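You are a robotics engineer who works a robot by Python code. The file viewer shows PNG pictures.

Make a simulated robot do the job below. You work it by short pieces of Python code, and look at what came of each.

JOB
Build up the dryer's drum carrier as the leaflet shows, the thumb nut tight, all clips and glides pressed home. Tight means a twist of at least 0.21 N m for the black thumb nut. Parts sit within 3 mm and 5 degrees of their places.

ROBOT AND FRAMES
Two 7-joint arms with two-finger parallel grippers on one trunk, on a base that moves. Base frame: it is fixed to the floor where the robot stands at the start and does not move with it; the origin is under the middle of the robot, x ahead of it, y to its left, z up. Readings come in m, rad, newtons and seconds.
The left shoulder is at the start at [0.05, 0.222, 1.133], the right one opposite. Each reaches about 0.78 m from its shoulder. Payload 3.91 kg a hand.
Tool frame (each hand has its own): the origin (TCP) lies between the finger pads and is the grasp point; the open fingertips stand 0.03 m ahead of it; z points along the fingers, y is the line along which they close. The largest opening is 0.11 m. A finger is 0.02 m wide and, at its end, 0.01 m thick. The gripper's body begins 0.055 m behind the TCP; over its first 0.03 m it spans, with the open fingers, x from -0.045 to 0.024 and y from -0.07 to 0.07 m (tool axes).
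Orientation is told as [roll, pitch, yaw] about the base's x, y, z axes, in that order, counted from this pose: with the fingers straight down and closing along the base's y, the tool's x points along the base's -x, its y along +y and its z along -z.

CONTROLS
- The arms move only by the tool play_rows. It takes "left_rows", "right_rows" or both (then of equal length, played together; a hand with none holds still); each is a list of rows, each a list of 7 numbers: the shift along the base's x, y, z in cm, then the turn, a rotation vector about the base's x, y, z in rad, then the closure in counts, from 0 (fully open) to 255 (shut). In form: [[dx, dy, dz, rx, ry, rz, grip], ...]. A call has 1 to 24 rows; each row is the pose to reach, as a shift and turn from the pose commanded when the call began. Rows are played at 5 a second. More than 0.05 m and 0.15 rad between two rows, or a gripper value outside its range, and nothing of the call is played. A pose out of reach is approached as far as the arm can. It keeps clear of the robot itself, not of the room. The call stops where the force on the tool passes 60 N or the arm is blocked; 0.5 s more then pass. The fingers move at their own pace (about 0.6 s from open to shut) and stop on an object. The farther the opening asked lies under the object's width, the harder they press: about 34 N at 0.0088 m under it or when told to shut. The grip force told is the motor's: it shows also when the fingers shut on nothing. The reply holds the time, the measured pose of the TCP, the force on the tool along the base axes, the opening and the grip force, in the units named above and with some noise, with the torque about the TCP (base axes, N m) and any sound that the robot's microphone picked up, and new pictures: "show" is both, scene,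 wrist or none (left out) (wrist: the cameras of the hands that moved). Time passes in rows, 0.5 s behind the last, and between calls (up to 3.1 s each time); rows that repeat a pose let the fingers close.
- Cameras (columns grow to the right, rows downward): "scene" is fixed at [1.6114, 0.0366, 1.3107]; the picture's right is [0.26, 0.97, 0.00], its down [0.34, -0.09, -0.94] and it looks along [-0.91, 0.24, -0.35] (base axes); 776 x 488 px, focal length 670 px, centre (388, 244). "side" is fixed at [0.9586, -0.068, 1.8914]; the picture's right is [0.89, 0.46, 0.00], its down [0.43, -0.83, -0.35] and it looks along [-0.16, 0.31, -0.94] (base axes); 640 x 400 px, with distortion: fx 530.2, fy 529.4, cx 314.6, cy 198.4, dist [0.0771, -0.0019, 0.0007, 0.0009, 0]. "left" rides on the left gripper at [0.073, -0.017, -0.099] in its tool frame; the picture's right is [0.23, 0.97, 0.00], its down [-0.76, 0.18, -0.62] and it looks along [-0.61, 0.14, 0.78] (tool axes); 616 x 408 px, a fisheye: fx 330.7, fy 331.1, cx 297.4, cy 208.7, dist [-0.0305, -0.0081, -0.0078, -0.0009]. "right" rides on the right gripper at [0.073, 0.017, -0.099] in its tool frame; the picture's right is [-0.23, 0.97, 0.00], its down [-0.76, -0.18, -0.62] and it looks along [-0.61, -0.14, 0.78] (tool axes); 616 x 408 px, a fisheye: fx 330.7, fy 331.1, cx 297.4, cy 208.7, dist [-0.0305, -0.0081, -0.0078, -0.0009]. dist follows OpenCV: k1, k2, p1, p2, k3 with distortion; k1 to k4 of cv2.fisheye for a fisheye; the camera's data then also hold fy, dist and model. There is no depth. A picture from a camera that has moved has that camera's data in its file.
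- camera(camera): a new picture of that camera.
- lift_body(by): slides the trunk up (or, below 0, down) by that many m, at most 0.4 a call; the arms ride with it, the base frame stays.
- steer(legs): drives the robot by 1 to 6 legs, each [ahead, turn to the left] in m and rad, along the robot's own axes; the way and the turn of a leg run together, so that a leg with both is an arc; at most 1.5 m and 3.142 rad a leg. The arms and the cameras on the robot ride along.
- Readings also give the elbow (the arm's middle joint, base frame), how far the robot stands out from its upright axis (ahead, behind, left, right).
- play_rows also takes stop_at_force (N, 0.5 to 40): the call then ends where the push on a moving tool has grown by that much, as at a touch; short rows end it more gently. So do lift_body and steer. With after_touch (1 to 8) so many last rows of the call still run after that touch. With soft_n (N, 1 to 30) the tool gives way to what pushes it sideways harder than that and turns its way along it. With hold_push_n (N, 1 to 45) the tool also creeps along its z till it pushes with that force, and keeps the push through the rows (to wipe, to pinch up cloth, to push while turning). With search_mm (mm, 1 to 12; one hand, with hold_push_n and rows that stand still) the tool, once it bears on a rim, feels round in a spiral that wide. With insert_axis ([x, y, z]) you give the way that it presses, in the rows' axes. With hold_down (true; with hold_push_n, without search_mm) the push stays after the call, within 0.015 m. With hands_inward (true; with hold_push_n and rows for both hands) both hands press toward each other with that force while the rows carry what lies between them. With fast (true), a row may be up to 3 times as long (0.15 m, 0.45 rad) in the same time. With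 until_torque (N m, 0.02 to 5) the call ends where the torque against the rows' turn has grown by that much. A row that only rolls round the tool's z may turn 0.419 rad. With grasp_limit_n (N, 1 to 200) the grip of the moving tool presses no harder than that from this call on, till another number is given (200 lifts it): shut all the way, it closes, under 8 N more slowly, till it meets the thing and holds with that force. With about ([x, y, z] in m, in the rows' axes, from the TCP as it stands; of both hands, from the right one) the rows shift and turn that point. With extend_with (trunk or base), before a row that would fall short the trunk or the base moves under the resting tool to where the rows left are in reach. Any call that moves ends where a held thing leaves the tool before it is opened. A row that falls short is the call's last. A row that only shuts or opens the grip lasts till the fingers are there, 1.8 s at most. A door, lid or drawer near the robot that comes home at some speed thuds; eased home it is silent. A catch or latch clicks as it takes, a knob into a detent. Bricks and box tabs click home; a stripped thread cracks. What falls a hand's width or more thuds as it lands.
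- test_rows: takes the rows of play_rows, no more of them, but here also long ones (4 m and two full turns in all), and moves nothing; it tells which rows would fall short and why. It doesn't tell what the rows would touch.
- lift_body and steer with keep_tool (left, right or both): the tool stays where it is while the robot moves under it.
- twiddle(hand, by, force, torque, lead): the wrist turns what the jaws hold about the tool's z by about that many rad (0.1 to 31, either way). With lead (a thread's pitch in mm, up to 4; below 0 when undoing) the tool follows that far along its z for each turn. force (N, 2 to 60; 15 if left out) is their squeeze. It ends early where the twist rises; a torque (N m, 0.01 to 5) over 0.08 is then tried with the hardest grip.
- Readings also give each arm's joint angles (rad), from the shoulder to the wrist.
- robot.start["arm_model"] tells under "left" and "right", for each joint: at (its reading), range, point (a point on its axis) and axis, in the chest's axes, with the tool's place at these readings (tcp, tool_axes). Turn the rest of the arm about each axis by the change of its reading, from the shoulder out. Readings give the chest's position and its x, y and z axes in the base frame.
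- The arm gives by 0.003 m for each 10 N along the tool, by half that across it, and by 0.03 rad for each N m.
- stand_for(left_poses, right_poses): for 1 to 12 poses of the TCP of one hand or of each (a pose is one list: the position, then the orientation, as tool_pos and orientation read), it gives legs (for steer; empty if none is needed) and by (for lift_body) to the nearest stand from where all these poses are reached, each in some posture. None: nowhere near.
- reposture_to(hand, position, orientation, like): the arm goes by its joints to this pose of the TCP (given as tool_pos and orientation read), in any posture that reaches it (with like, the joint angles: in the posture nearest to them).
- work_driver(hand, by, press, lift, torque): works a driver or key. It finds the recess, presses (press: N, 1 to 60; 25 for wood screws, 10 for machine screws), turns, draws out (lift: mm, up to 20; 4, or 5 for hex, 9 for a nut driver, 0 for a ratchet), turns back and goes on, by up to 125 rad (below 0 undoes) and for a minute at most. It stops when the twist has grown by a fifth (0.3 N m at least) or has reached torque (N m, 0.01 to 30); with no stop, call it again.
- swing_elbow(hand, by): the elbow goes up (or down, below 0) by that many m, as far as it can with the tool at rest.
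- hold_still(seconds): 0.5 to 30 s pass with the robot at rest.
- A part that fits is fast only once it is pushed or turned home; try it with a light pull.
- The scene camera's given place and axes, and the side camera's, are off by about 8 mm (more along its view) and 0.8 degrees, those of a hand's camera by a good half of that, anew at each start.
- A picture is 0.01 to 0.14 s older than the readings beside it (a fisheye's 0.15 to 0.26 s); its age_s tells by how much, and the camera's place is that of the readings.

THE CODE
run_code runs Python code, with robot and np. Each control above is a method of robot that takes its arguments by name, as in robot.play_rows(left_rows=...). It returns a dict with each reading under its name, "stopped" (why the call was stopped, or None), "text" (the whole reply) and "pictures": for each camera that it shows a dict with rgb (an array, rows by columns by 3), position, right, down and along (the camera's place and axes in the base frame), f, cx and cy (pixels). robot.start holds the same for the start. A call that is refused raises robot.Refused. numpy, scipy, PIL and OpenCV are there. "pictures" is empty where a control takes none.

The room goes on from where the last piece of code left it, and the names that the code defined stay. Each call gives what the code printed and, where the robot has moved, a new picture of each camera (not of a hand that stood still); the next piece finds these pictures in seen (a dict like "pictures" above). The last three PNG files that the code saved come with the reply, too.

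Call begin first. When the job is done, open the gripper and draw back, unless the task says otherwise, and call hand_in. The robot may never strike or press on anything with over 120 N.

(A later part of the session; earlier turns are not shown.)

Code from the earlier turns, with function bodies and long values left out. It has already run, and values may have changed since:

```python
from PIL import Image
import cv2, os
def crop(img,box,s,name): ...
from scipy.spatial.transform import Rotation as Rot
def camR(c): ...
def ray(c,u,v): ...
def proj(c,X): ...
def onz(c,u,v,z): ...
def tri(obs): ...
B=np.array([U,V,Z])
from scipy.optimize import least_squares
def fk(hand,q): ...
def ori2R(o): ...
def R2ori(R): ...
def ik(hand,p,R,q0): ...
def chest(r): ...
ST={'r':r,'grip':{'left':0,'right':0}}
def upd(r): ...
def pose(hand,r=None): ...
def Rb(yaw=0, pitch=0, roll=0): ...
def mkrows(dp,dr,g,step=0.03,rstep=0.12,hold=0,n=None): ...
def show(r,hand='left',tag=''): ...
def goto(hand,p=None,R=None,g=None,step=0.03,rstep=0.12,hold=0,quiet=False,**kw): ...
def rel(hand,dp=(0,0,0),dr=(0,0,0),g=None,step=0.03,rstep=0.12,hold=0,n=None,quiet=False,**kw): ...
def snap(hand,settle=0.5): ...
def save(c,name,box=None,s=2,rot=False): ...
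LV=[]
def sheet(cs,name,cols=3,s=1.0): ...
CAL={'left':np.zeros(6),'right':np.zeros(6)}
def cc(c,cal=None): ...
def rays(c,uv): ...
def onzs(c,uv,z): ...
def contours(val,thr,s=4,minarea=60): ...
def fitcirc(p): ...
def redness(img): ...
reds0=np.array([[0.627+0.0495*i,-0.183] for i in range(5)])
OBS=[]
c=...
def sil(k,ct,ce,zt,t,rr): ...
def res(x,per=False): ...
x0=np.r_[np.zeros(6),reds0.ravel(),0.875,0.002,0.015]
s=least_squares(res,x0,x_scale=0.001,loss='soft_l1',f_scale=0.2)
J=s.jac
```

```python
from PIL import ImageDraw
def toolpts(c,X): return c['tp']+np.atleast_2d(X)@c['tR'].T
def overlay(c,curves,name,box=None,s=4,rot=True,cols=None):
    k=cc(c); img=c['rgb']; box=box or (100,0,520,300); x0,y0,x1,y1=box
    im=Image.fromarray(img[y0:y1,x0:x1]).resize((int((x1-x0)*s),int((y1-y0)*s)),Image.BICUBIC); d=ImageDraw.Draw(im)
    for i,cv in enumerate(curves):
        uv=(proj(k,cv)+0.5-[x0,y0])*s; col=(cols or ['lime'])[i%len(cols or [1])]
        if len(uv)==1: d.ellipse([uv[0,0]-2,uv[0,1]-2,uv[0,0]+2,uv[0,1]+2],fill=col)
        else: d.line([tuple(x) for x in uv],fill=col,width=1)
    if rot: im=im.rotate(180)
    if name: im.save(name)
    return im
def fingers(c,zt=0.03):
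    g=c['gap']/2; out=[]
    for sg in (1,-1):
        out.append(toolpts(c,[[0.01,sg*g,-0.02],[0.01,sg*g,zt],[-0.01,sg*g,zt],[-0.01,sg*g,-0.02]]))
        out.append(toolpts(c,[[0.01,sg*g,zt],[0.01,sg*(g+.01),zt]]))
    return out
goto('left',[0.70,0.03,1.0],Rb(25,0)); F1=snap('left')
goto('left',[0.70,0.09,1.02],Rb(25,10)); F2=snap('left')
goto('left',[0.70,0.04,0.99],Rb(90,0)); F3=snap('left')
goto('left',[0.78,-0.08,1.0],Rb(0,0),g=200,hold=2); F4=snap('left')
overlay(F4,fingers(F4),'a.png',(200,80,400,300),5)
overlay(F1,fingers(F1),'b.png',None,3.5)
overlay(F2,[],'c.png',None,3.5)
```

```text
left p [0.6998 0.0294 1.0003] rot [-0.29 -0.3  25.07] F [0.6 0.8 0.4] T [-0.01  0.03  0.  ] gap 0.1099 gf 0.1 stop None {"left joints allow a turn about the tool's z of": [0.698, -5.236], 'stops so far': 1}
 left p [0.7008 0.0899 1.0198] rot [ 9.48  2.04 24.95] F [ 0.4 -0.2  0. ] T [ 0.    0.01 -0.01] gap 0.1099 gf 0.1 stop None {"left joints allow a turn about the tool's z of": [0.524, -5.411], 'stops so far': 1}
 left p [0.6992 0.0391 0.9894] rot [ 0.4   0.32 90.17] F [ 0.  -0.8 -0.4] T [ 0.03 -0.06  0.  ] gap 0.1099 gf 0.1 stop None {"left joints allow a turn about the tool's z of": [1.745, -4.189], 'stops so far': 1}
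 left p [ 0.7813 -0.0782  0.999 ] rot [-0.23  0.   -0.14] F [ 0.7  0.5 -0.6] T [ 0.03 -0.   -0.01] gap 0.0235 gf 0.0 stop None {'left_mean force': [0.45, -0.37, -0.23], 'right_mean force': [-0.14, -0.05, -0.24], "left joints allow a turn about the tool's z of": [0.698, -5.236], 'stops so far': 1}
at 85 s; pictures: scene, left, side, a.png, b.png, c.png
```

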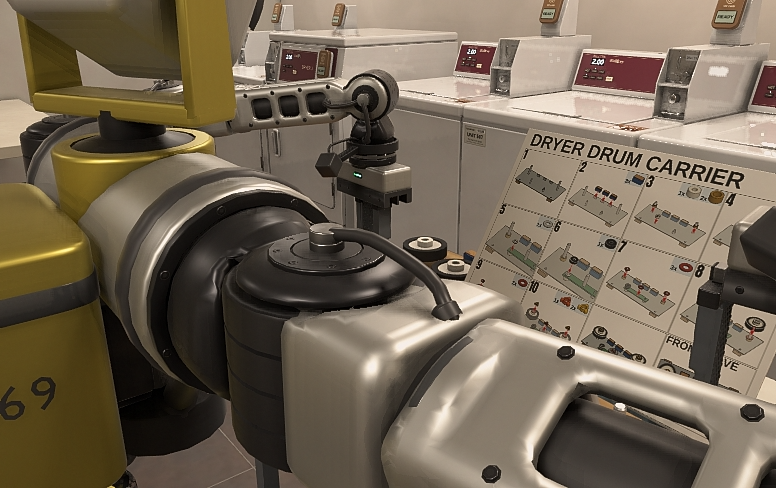

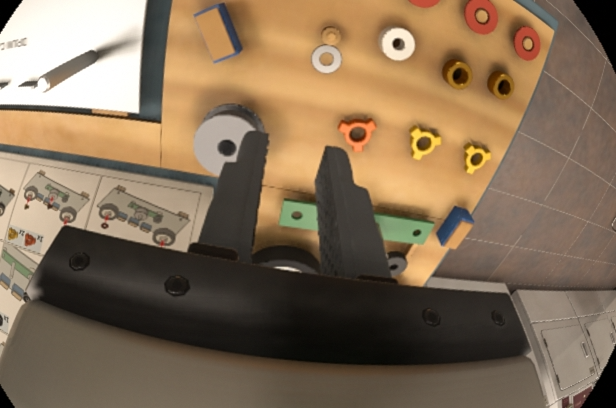

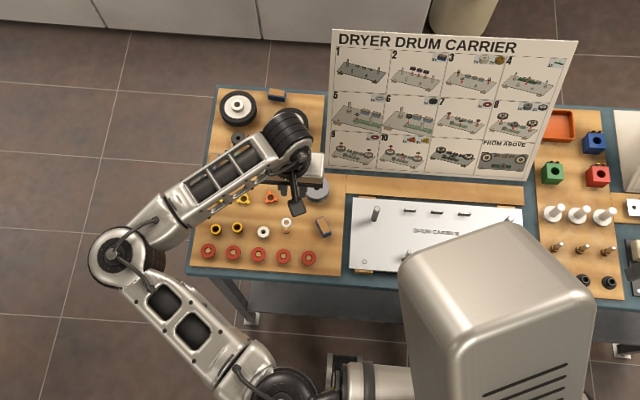

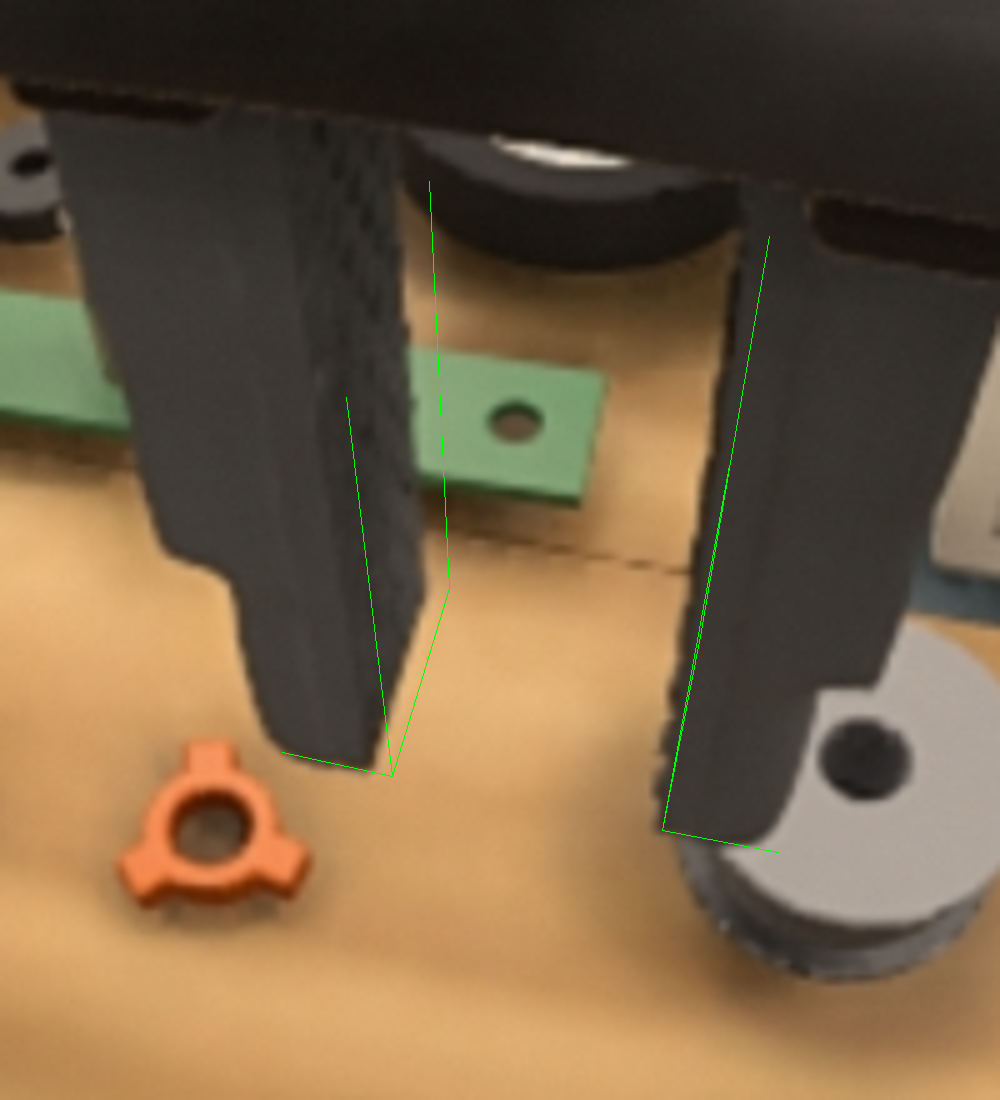

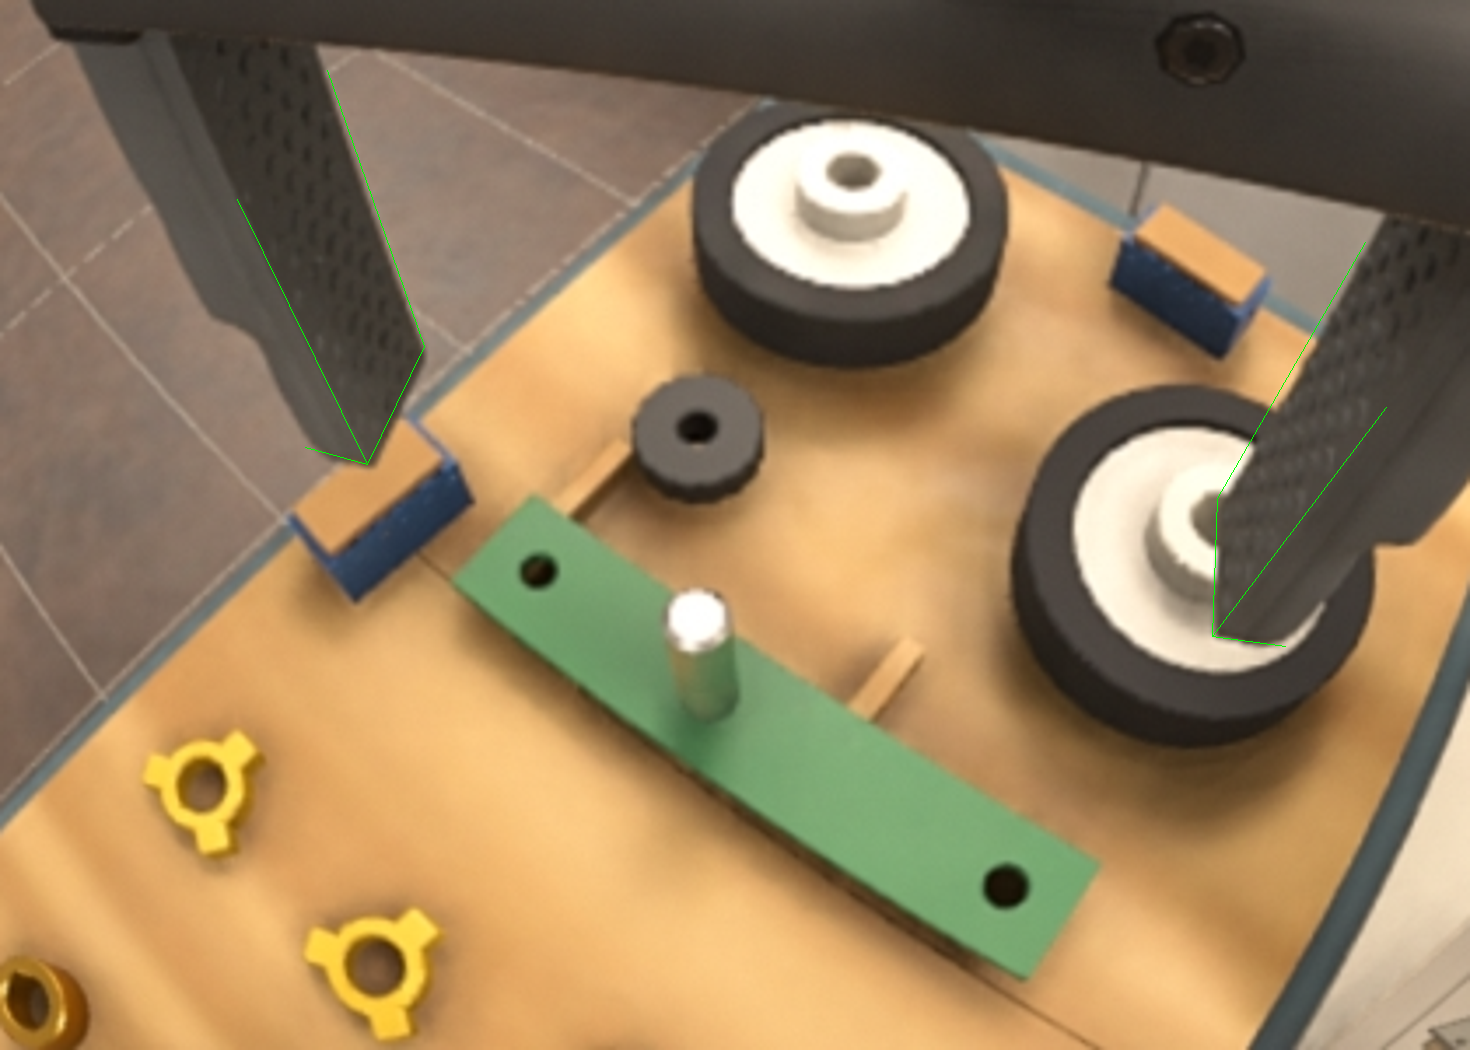

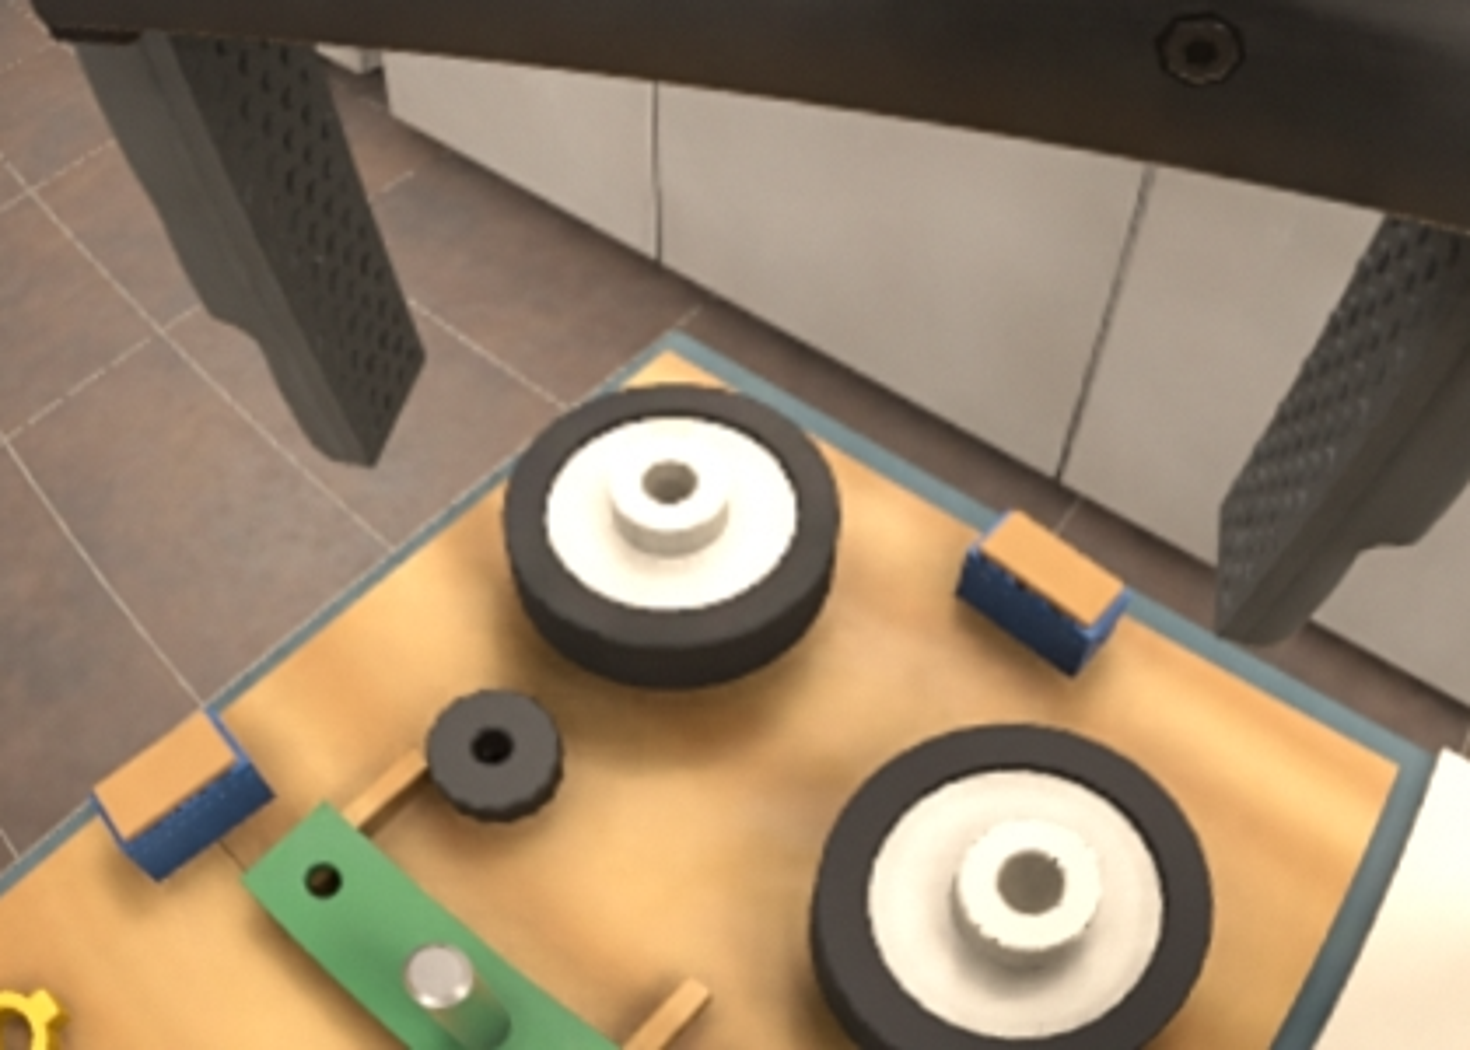

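```python
PV=[]
for p,R in [([0.95,-0.09,0.99],Rb(0,0)),([0.96,-0.11,0.99],Rb(90,0)),([1.04,-0.13,0.99],Rb(0,0)),([1.06,-0.09,0.97],Rb(90,0)),([1.06,-0.16,0.96],Rb(90,0)),([1.10,-0.12,0.97],Rb(-70,0)),([1.17,-0.10,0.99],Rb(-30,0))]:
    if abs(p[0]-1.17)<1e-6: goto('left',[1.10,-0.12,0.995],quiet=True)
    r=goto('left',p,R,g=0); 
    if r['stopped']: break
    PV.append(snap('left'))
sheet(PV,'a.png',3,0.9)
```

```text
left p [ 0.9492 -0.0922  0.9914] rot [-0.17  0.11  0.09] F [-0.4  0.4 -0.1] T [-0.   -0.03  0.02] gap 0.1095 gf 0.0 stop None {"left joints allow a turn about the tool's z of": [1.047, -4.887], 'stops so far': 1}
 left p [ 0.9594 -0.1091  0.9896] rot [-0.09  0.09 90.05] F [1.3 0.6 0.4] T [-0.01  0.01 -0.01] gap 0.1095 gf 0.0 stop None {"left joints allow a turn about the tool's z of": [2.793, -3.142], 'stops so far': 1}
 left p [ 1.041  -0.1296  0.9902] rot [-0.06  0.   -0.08] F [-0.6 -1.1  0.4] T [ 0.04  0.01 -0.03] gap 0.1095 gf 0.0 stop None {"left joints allow a turn about the tool's z of": [1.396, -4.538], 'stops so far': 1}
 left p [ 1.0598 -0.0908  0.9698] rot [-0.   -0.18 89.94] F [0.2 0.1 0. ] T [-0.01  0.02  0.  ] gap 0.1095 gf 0.0 stop None {"left joints allow a turn about the tool's z of": [2.793, -3.142], 'stops so far': 1}
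 left p [ 1.0589 -0.1602  0.9595] rot [ 0.04 -0.22 89.88] F [ 0.3  0.1 -1.1] T [ 0.01 -0.05  0.  ] gap 0.1095 gf 0.2 stop None {"left joints allow a turn about the tool's z of": [2.967, -2.967], 'stops so far': 1}
 left p [ 1.1015 -0.1198  0.9698] rot [  0.04   0.27 -69.99] F [ 0.6 -0.5 -0.2] T [-0.04  0.04 -0.03] gap 0.1095 gf 0.0 stop None {"left joints allow a turn about the tool's z of": [0.175, -5.76], 'stops so far': 1}
 left p [ 1.1695 -0.101   0.9907] rot [ -0.09  -0.1  -29.99] F [-0.3  0.3  0.6] T [ 0.01  0.02 -0.02] gap 0.1095 gf 0.0 stop None {"left joints allow a turn about the tool's z of": [0.698, -5.236], 'stops so far': 1}
at 109 s; pictures: scene, left, side, a.png
```

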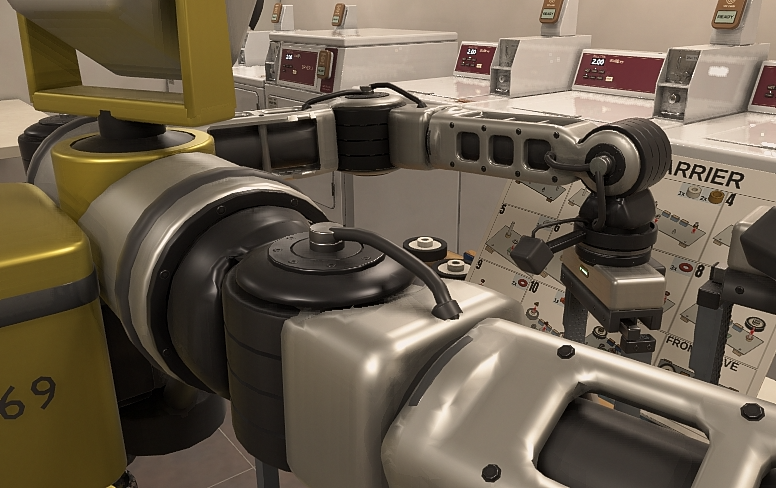

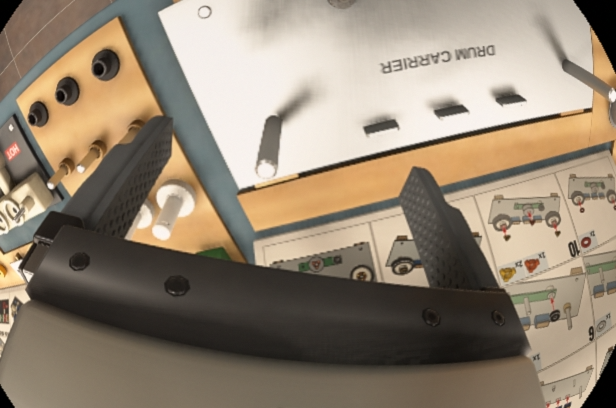

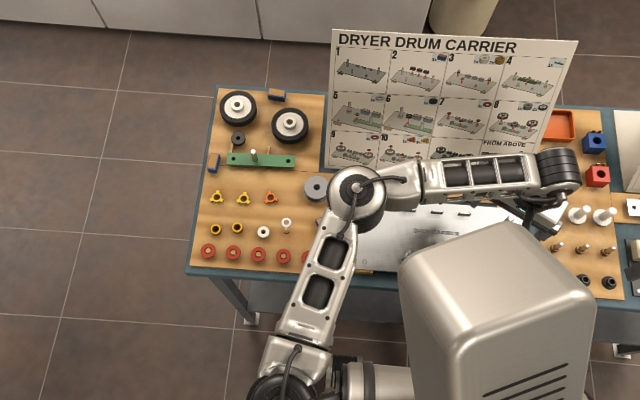

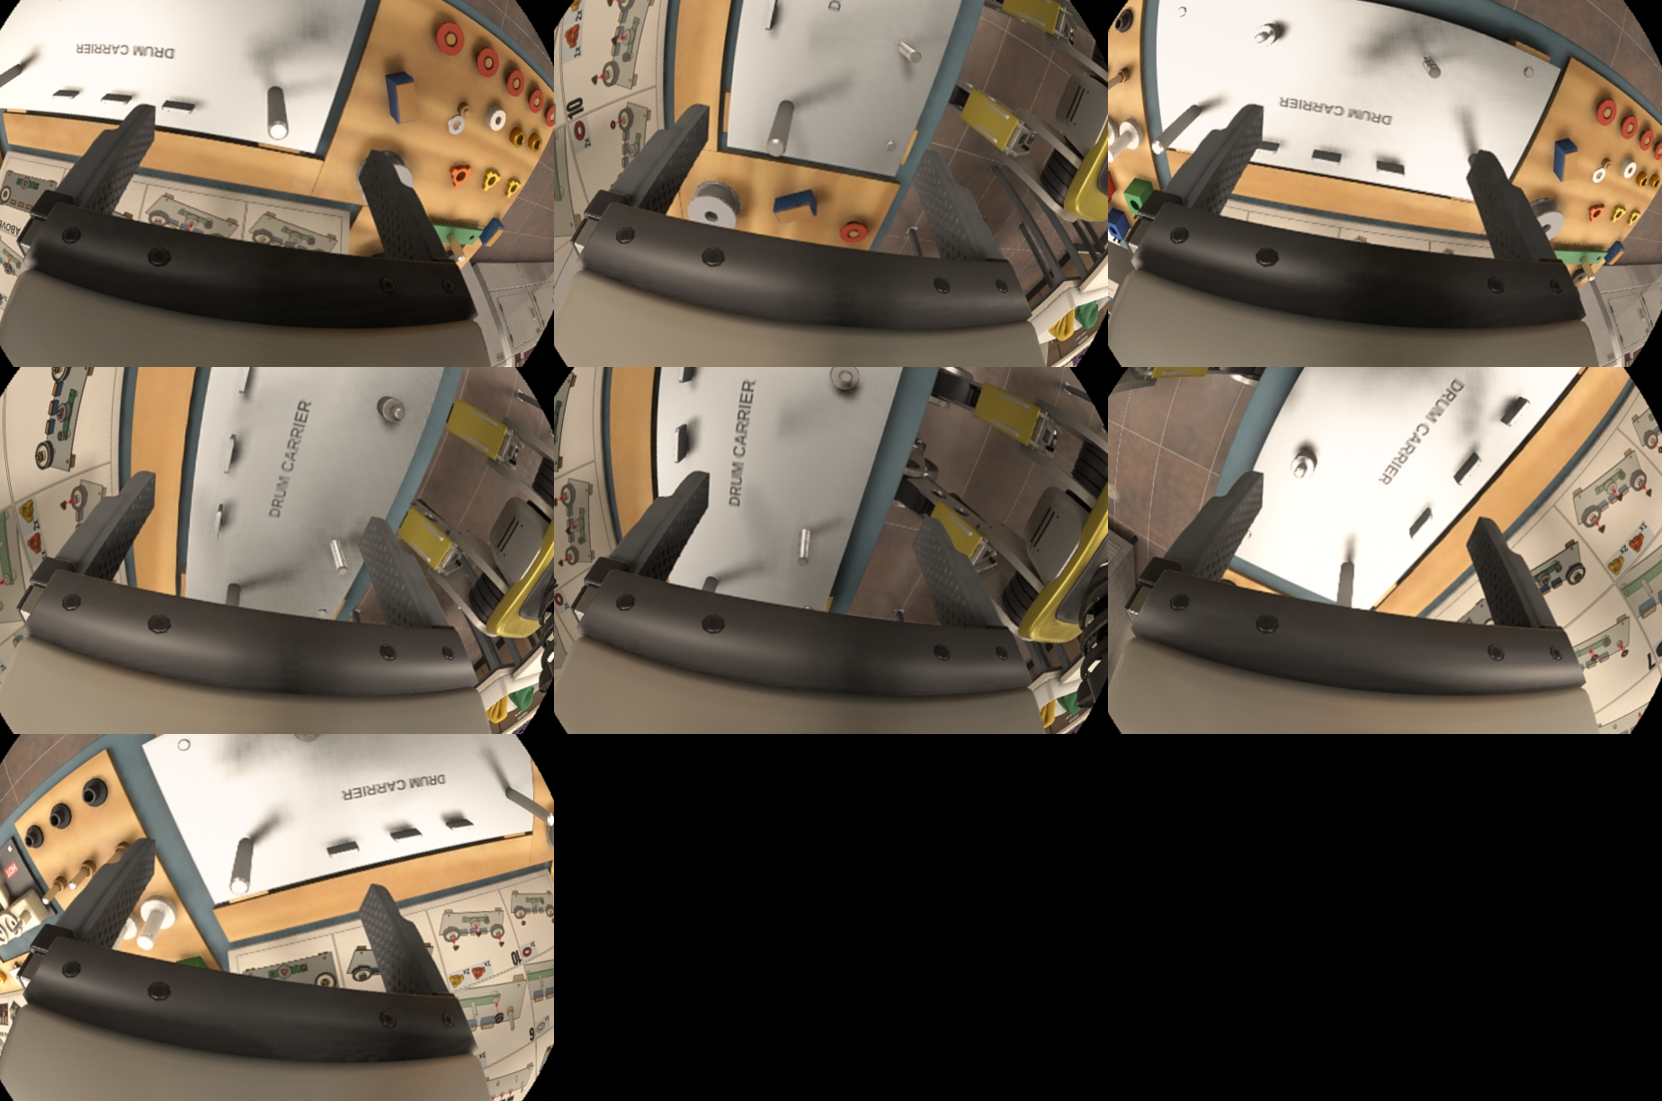

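```python
def ortho(c,ce,z,half=(0.03,0.03),res=0.0001,k=None,interp=cv2.INTER_CUBIC):
    k=k or cc(c); nu=int(round(2*half[0]/res)); nv=int(round(2*half[1]/res))
    uu,vv=np.meshgrid(ce[0]-half[0]+(np.arange(nu)+.5)*res, ce[1]+half[1]-(np.arange(nv)+.5)*res)
    uv=proj(k,np.c_[uu.ravel(),vv.ravel(),np.full(uu.size,z)]).astype(np.float32)
    return cv2.remap(c['rgb'],uv[:,0].reshape(nv,nu),uv[:,1].reshape(nv,nu),interp)
def gridimg(img,ce,half,res,step=0.005,label=''):
    im=Image.fromarray(img); d=ImageDraw.Draw(im,'RGBA')
    for u in np.arange(np.ceil((ce[0]-half[0])/step),np.floor((ce[0]+half[0])/step)+1)*step:
        x=(u-ce[0]+half[0])/res; d.line([x,0,x,im.size[1]],fill=(0,255,255,70)); d.text((x+2,2),f'{u*1e3:.0f}',fill=(0,0,255,255))
    for v in np.arange(np.ceil((ce[1]-half[1])/step),np.floor((ce[1]+half[1])/step)+1)*step:
        y=(ce[1]+half[1]-v)/res; d.line([0,y,im.size[0],y],fill=(0,255,255,70)); d.text((2,y+2),f'{v*1e3:.0f}',fill=(0,0,255,255))
    if label: d.text((30,im.size[1]-14),label,fill=(255,0,0,255))
    return im
def tile(ims,name,cols=3):
    w=max(m.size[0] for m in ims);h=max(m.size[1] for m in ims); rows=(len(ims)+cols-1)//cols
    o=Image.new('RGB',(w*min(cols,len(ims)),h*rows))
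    for i,m in enumerate(ims): o.paste(m,((i%cols)*w,(i//cols)*h))
    o.save(name)
def hp(img,s=12):
    g=img.astype(np.float32).mean(2)+1; return g/cv2.GaussianBlur(g,(0,0),s)-1
def match(big,tpl):
    m=cv2.matchTemplate(big,tpl,cv2.TM_CCOEFF_NORMED); y,x=np.unravel_index(m.argmax(),m.shape)
    dx=dy=0
    if 0<x<m.shape[1]-1: dx=(m[y,x-1]-m[y,x+1])/(2*(m[y,x-1]-2*m[y,x]+m[y,x+1]))
    if 0<y<m.shape[0]-1: dy=(m[y-1,x]-m[y+1,x])/(2*(m[y-1,x]-2*m[y,x]+m[y+1,x]))
    return np.array([x+dx-(m.shape[1]-1)/2,-(y+dy-(m.shape[0]-1)/2)]),m.max()
tc=(1.065,-0.115)
tile([gridimg(ortho(c,tc,0.877,(0.06,0.02),0.0002),tc,(0.06,0.02),0.0002,0.01,str(i)) for i,c in enumerate(PV)],'a.png',2)
```

```text
at 109 s; pictures: a.png
```

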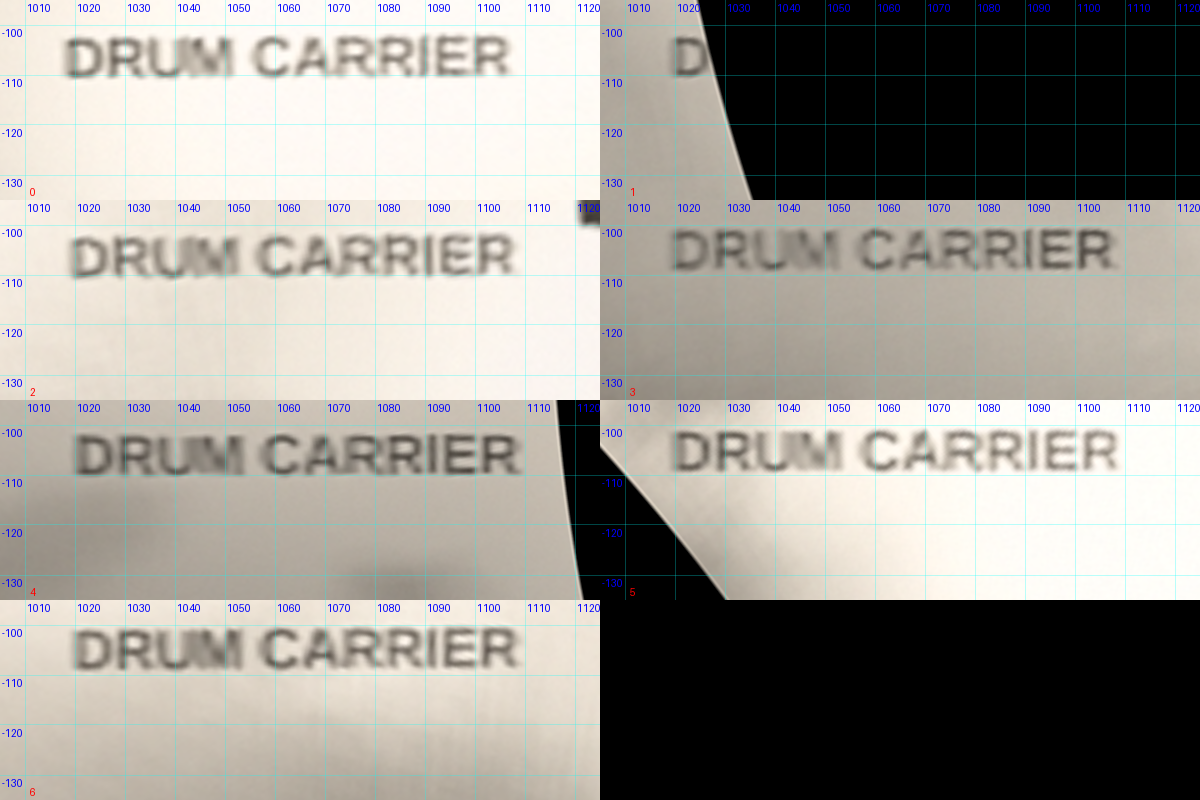

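```python
tc=(1.064,-0.106)
for zp in (0.875,0.876,0.877,0.878):
    tpl=hp(ortho(PV[4],tc,zp,(0.047,0.006),0.0002))
    sh=[]
    for i in (0,2,3,4,5,6):
        d,sc=match(hp(ortho(PV[i],tc,zp,(0.052,0.011),0.0002)),tpl); sh.append(d*0.2)
    sh=np.array(sh); print(zp,sh.std(0),(sh-sh.mean(0)).round(2).tolist())
def circ(ce,z,r,n=48):
    a=np.linspace(0,2*np.pi,n+1); return np.c_[ce[0]+r*np.cos(a),ce[1]+r*np.sin(a),np.full(n+1,z)]
def cyl(c,ce,z0,z1,r):
    o=cc(c)['position'][:2]-np.array(ce[:2]); a=np.arctan2(o[1],o[0]); da=np.arccos(min(1,r/np.linalg.norm(o)))
    out=[circ(ce,z0,r),circ(ce,z1,r)]
    for sg in (1,-1):
        p=np.array(ce[:2])+r*np.array([np.cos(a+sg*da),np.sin(a+sg*da)])
        out.append(np.c_[np.tile(p,(8,1)),np.linspace(z0,z1,8)])
    return out
def boxc(ce,z0,z1,l,w,ang=0):
    a=np.radians(ang); e1=np.array([np.cos(a),np.sin(a)]); e2=np.array([-e1[1],e1[0]])
    q=np.array([np.array(ce[:2])+s1*l/2*e1+s2*w/2*e2 for s1,s2 in [(1,1),(1,-1),(-1,-1),(-1,1),(1,1)]])
    return [np.c_[q,np.full(5,z0)],np.c_[q,np.full(5,z1)]]+[np.array([[*p,z0],[*p,z1]]) for p in q[:4]]
def zoom(c,X,curves,half=35,s=7,cols=None,rot=True):
    u,v=proj(cc(c),X)[0]; u=int(np.clip(round(u),half,616-half)); v=int(np.clip(round(v),half,408-half))
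    im=overlay(c,curves,None,(u-half,v-half,u+half,v+half),s,rot,cols)
    ImageDraw.Draw(im).text((3,3),f"#{c['id']} ({u},{v})",fill='red'); return im
ZP=0.8765
M={'L':np.array([0.9385,-0.0895]),'R':np.array([1.1885,-0.0885]),'stud':np.array([1.004,-0.162]),'peg':np.array([1.118,-0.1615])}
ims=[]
for i in (0,1): c=PV[i]; ims.append(zoom(c,[*M['L'],0.92],cyl(c,M['L'],ZP,0.941,0.006),40,6))
for i in (6,2): c=PV[i]; ims.append(zoom(c,[*M['R'],0.92],cyl(c,M['R'],ZP,0.941,0.006),40,6))
for i in (2,3,4): c=PV[i]; ims.append(zoom(c,[*M['stud'],0.895],cyl(c,M['stud'],ZP,0.911,0.004),30,8))
for i in (3,5): c=PV[i]; ims.append(zoom(c,[*M['peg'],0.89],cyl(c,M['peg'],ZP,0.889,0.008)+cyl(c,M['peg'],0.889,0.899,0.003),30,8))
tile(ims,'a.png',3)
```

```text
0.875 [0.5099 0.5776] [[-0.08, -0.72], [0.02, -0.23], [-0.8, -0.11], [0.07, -0.43], [0.94, 0.49], [-0.15, 1.0]]
0.876 [0.4806 0.5906] [[-0.64, -0.76], [-0.1, -0.45], [-0.52, 0.26], [0.36, -0.42], [0.74, 0.44], [0.16, 0.93]]
0.877 [0.6407 0.6562] [[-1.19, -0.8], [-0.23, -0.68], [-0.24, 0.64], [0.65, -0.42], [0.53, 0.41], [0.48, 0.86]]
0.878 [0.893  0.7616] [[-1.74, -0.84], [-0.35, -0.9], [0.04, 1.02], [0.94, -0.42], [0.32, 0.37], [0.79, 0.78]]
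at 109 s; pictures: a.png
```

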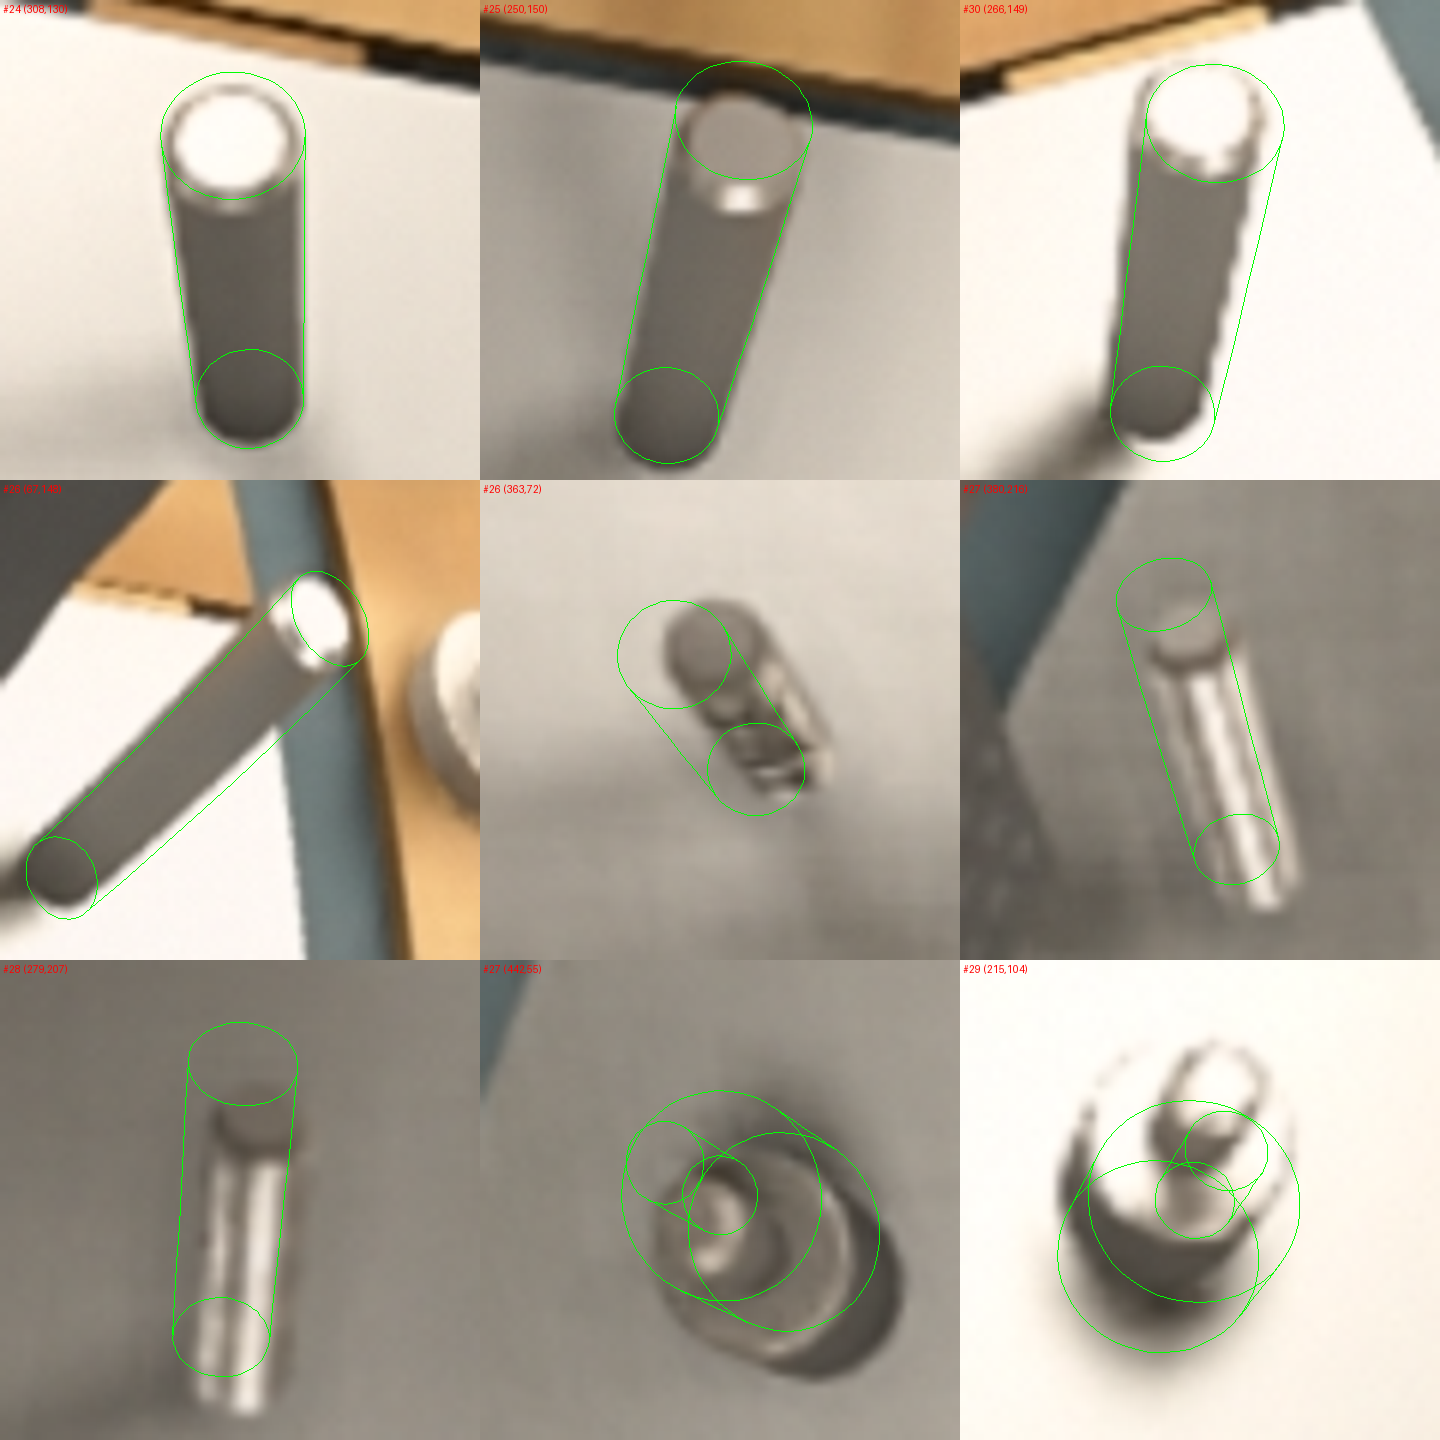

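```python
ZP=0.876
TPL=hp(ortho(PV[4],tc,ZP,(0.047,0.006),0.0002)); TOFF=np.array([0.36,-0.42])*1e-3
def textshift(c):
    d,sc=match(hp(ortho(c,tc,ZP,(0.052,0.011),0.0002)),TPL); return d*0.0002+TOFF,sc
_cc=cc
def cc(c,cal=None):
    o=_cc(c,cal)
    if 'sh' in c: o['position']=o['position']-np.r_[c['sh'],0]
    return o
for i in (0,2,3,4,5,6):
    PV[i].pop('sh',None); PV[i]['sh']=textshift(PV[i])[0]
PV[1]['sh']=np.array([0.0,0.0003])
def zp(c,X,half,s,x,y):
    u,v=proj(_cc(c),X)[0]; u=int(np.clip(round(u),half,616-half)); v=int(np.clip(round(v),half,408-half))
    return (cc(c),u+half-x/s-0.5,v+half-y/s-0.5)
XL=[*M['L'],0.92];XR=[*M['R'],0.92];XS=[*M['stud'],0.895];XP=[*M['peg'],0.89]
print(tri([zp(PV[0],XL,40,6,230,141),zp(PV[1],XL,40,6,263,137)]))
print(tri([zp(PV[6],XR,40,6,242,107),zp(PV[2],XR,40,6,322,135)]))
print(tri([zp(PV[2],XS,30,8,223,170),zp(PV[3],XS,30,8,225,150),zp(PV[4],XS,30,8,254,150)]))
print(tri([zp(PV[3],XP,30,8,210,255),zp(PV[5],XP,30,8,258,120)]))
ims=[]
TV=-0.0705; tabs=[np.array([1.0635+d,TV]) for d in (-0.05,0,0.05)]
for i,j in [(0,0),(2,0),(2,1),(3,0),(3,1),(4,1),(5,0),(5,1),(5,2),(6,2),(6,1),(2,2)]:
    c=PV[i]; ims.append(zoom(c,[*tabs[j],0.883],boxc(tabs[j],ZP,0.89,0.024,0.004,0.3),26,7))
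tile(ims,'a.png',4)
```

```text
(array([ 0.9392, -0.0893,  0.94  ]), [0.000474817965626472, 0.0004748179656264088])
(array([ 1.188 , -0.0872,  0.9402]), [1.937610218095121e-05, 1.9376102181134246e-05])
(array([ 1.0055, -0.1603,  0.9084]), [0.00027901342050483955, 0.00022141900632441816, 6.609871877585019e-05])
(array([ 1.1215, -0.1588,  0.8992]), [0.00028821925229889086, 0.00028821925229877154])
at 109 s; pictures: a.png
```

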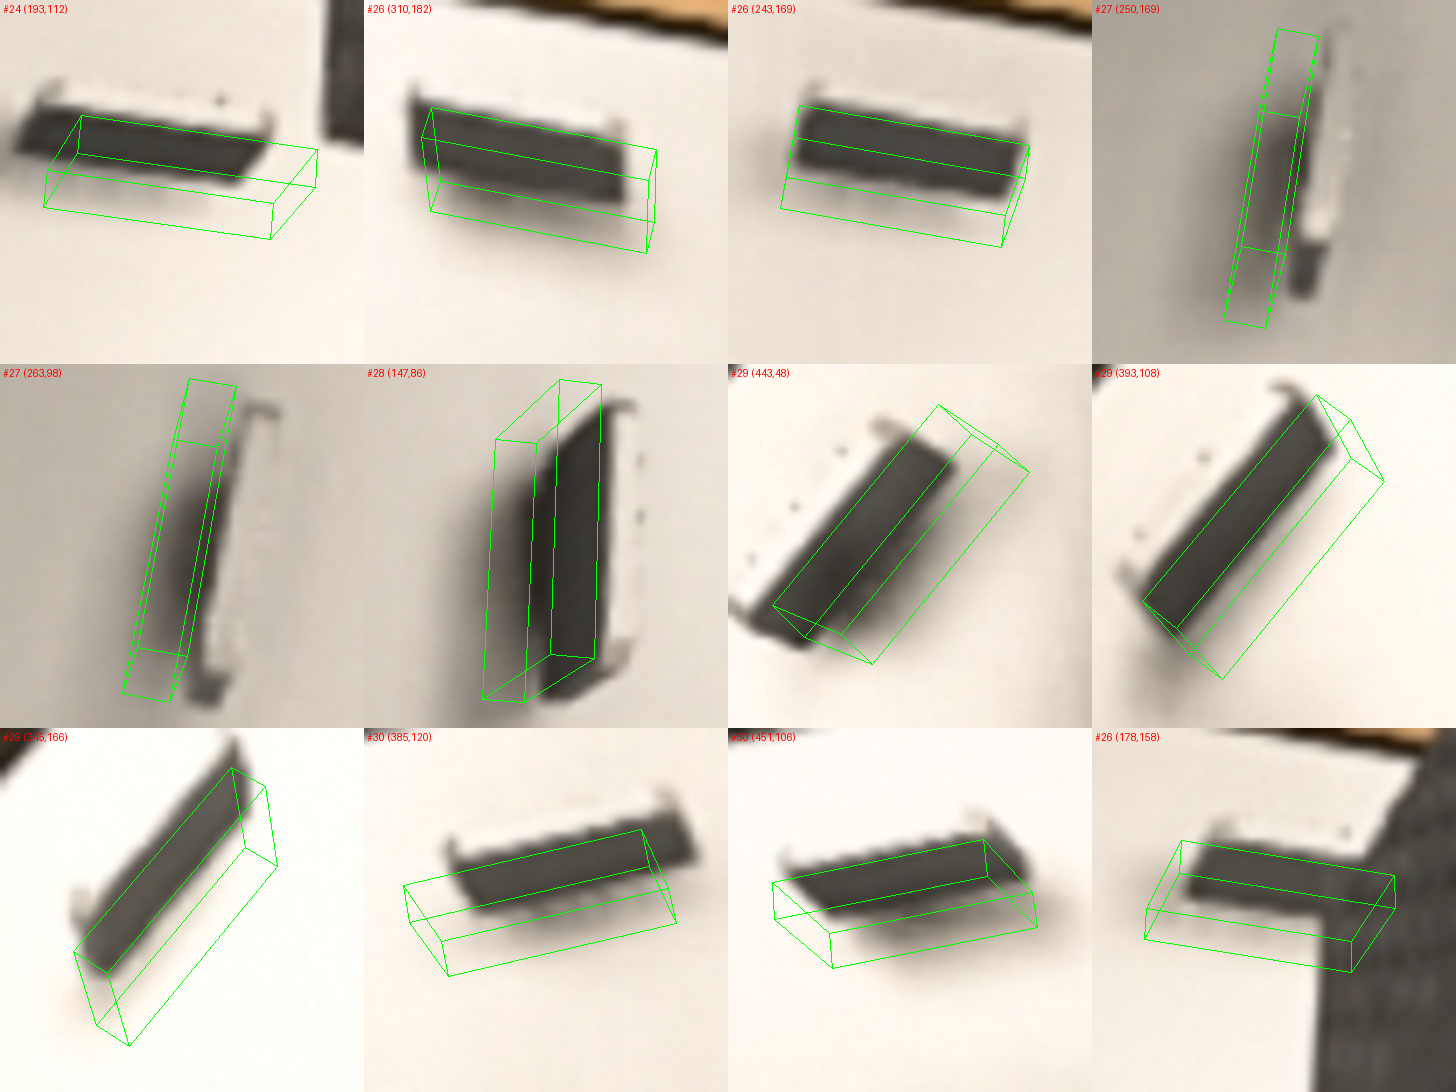

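```python
PA=0.45; e1=np.array([np.cos(np.radians(PA)),np.sin(np.radians(PA))]); e2=np.array([-e1[1],e1[0]])
PC=np.array([1.0636,-0.0882])
M={'L':PC-0.1245*e1,'R':PC+0.1245*e1,'stud':np.array([1.0057,-0.1602]),'peg':np.array([1.1214,-0.159])}
tabs=[PC+d*e1+0.0222*e2 for d in (-0.053,0,0.053)]
ims=[]
for i,j in [(0,0),(2,0),(2,1),(3,0),(3,1),(4,1),(5,0),(5,1),(5,2),(6,2),(6,1),(2,2)]:
    c=PV[i]; ims.append(zoom(c,[*tabs[j],0.883],boxc(tabs[j],ZP,0.89,0.023,0.003,PA),24,7))
for i,n in [(3,'peg'),(5,'peg'),(2,'peg')]: c=PV[i]; ims.append(zoom(c,[*M['peg'],0.89],cyl(c,M['peg'],ZP,0.888,0.008)+cyl(c,M['peg'],0.888,0.899,0.003),24,7))
c=PV[4]; ims.append(zoom(c,[*M['stud'],0.895],cyl(c,M['stud'],ZP,0.9085,0.004),28,6))
tile(ims,'a.png',4)
```

```text
at 109 s; pictures: a.png
```

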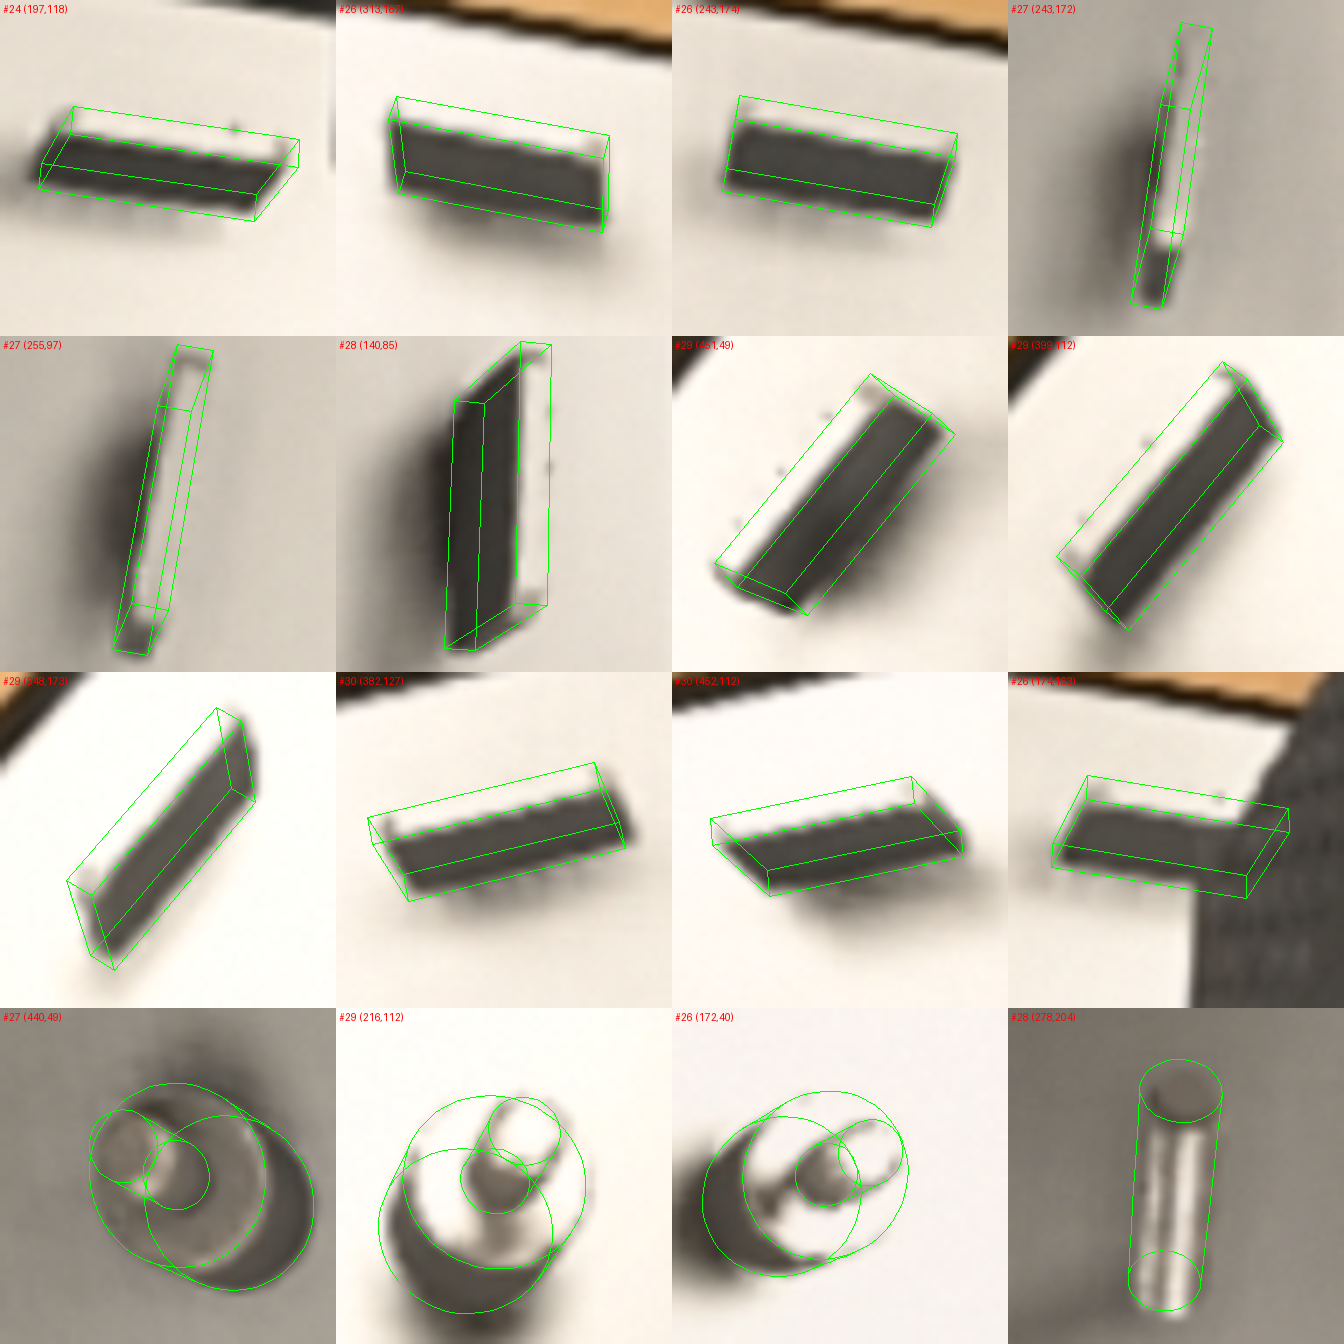

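```python
tabs=[PC+d*e1+0.0224*e2 for d in (-0.0535,0,0.0535)]
def orth(c,ce,z,half=0.03,res=0.00013,step=0.005):
    return gridimg(ortho(c,ce,z,(half,half),res),ce,(half,half),res,step,f"#{c['id']} z={z}")
ims=[orth(c,(0.835,-0.12),0.885) for c in (LV[0],LV[3],F4)]+[orth(c,(0.60,0.005),0.885) for c in (F1,F2,F3)]+[orth(c,(0.715,0.175),0.885) for c in (F1,F2)]+[orth(PV[1],(0.835,-0.12),0.885)]
tile(ims,'a.png',3)
```

```text
at 109 s; pictures: a.png
```

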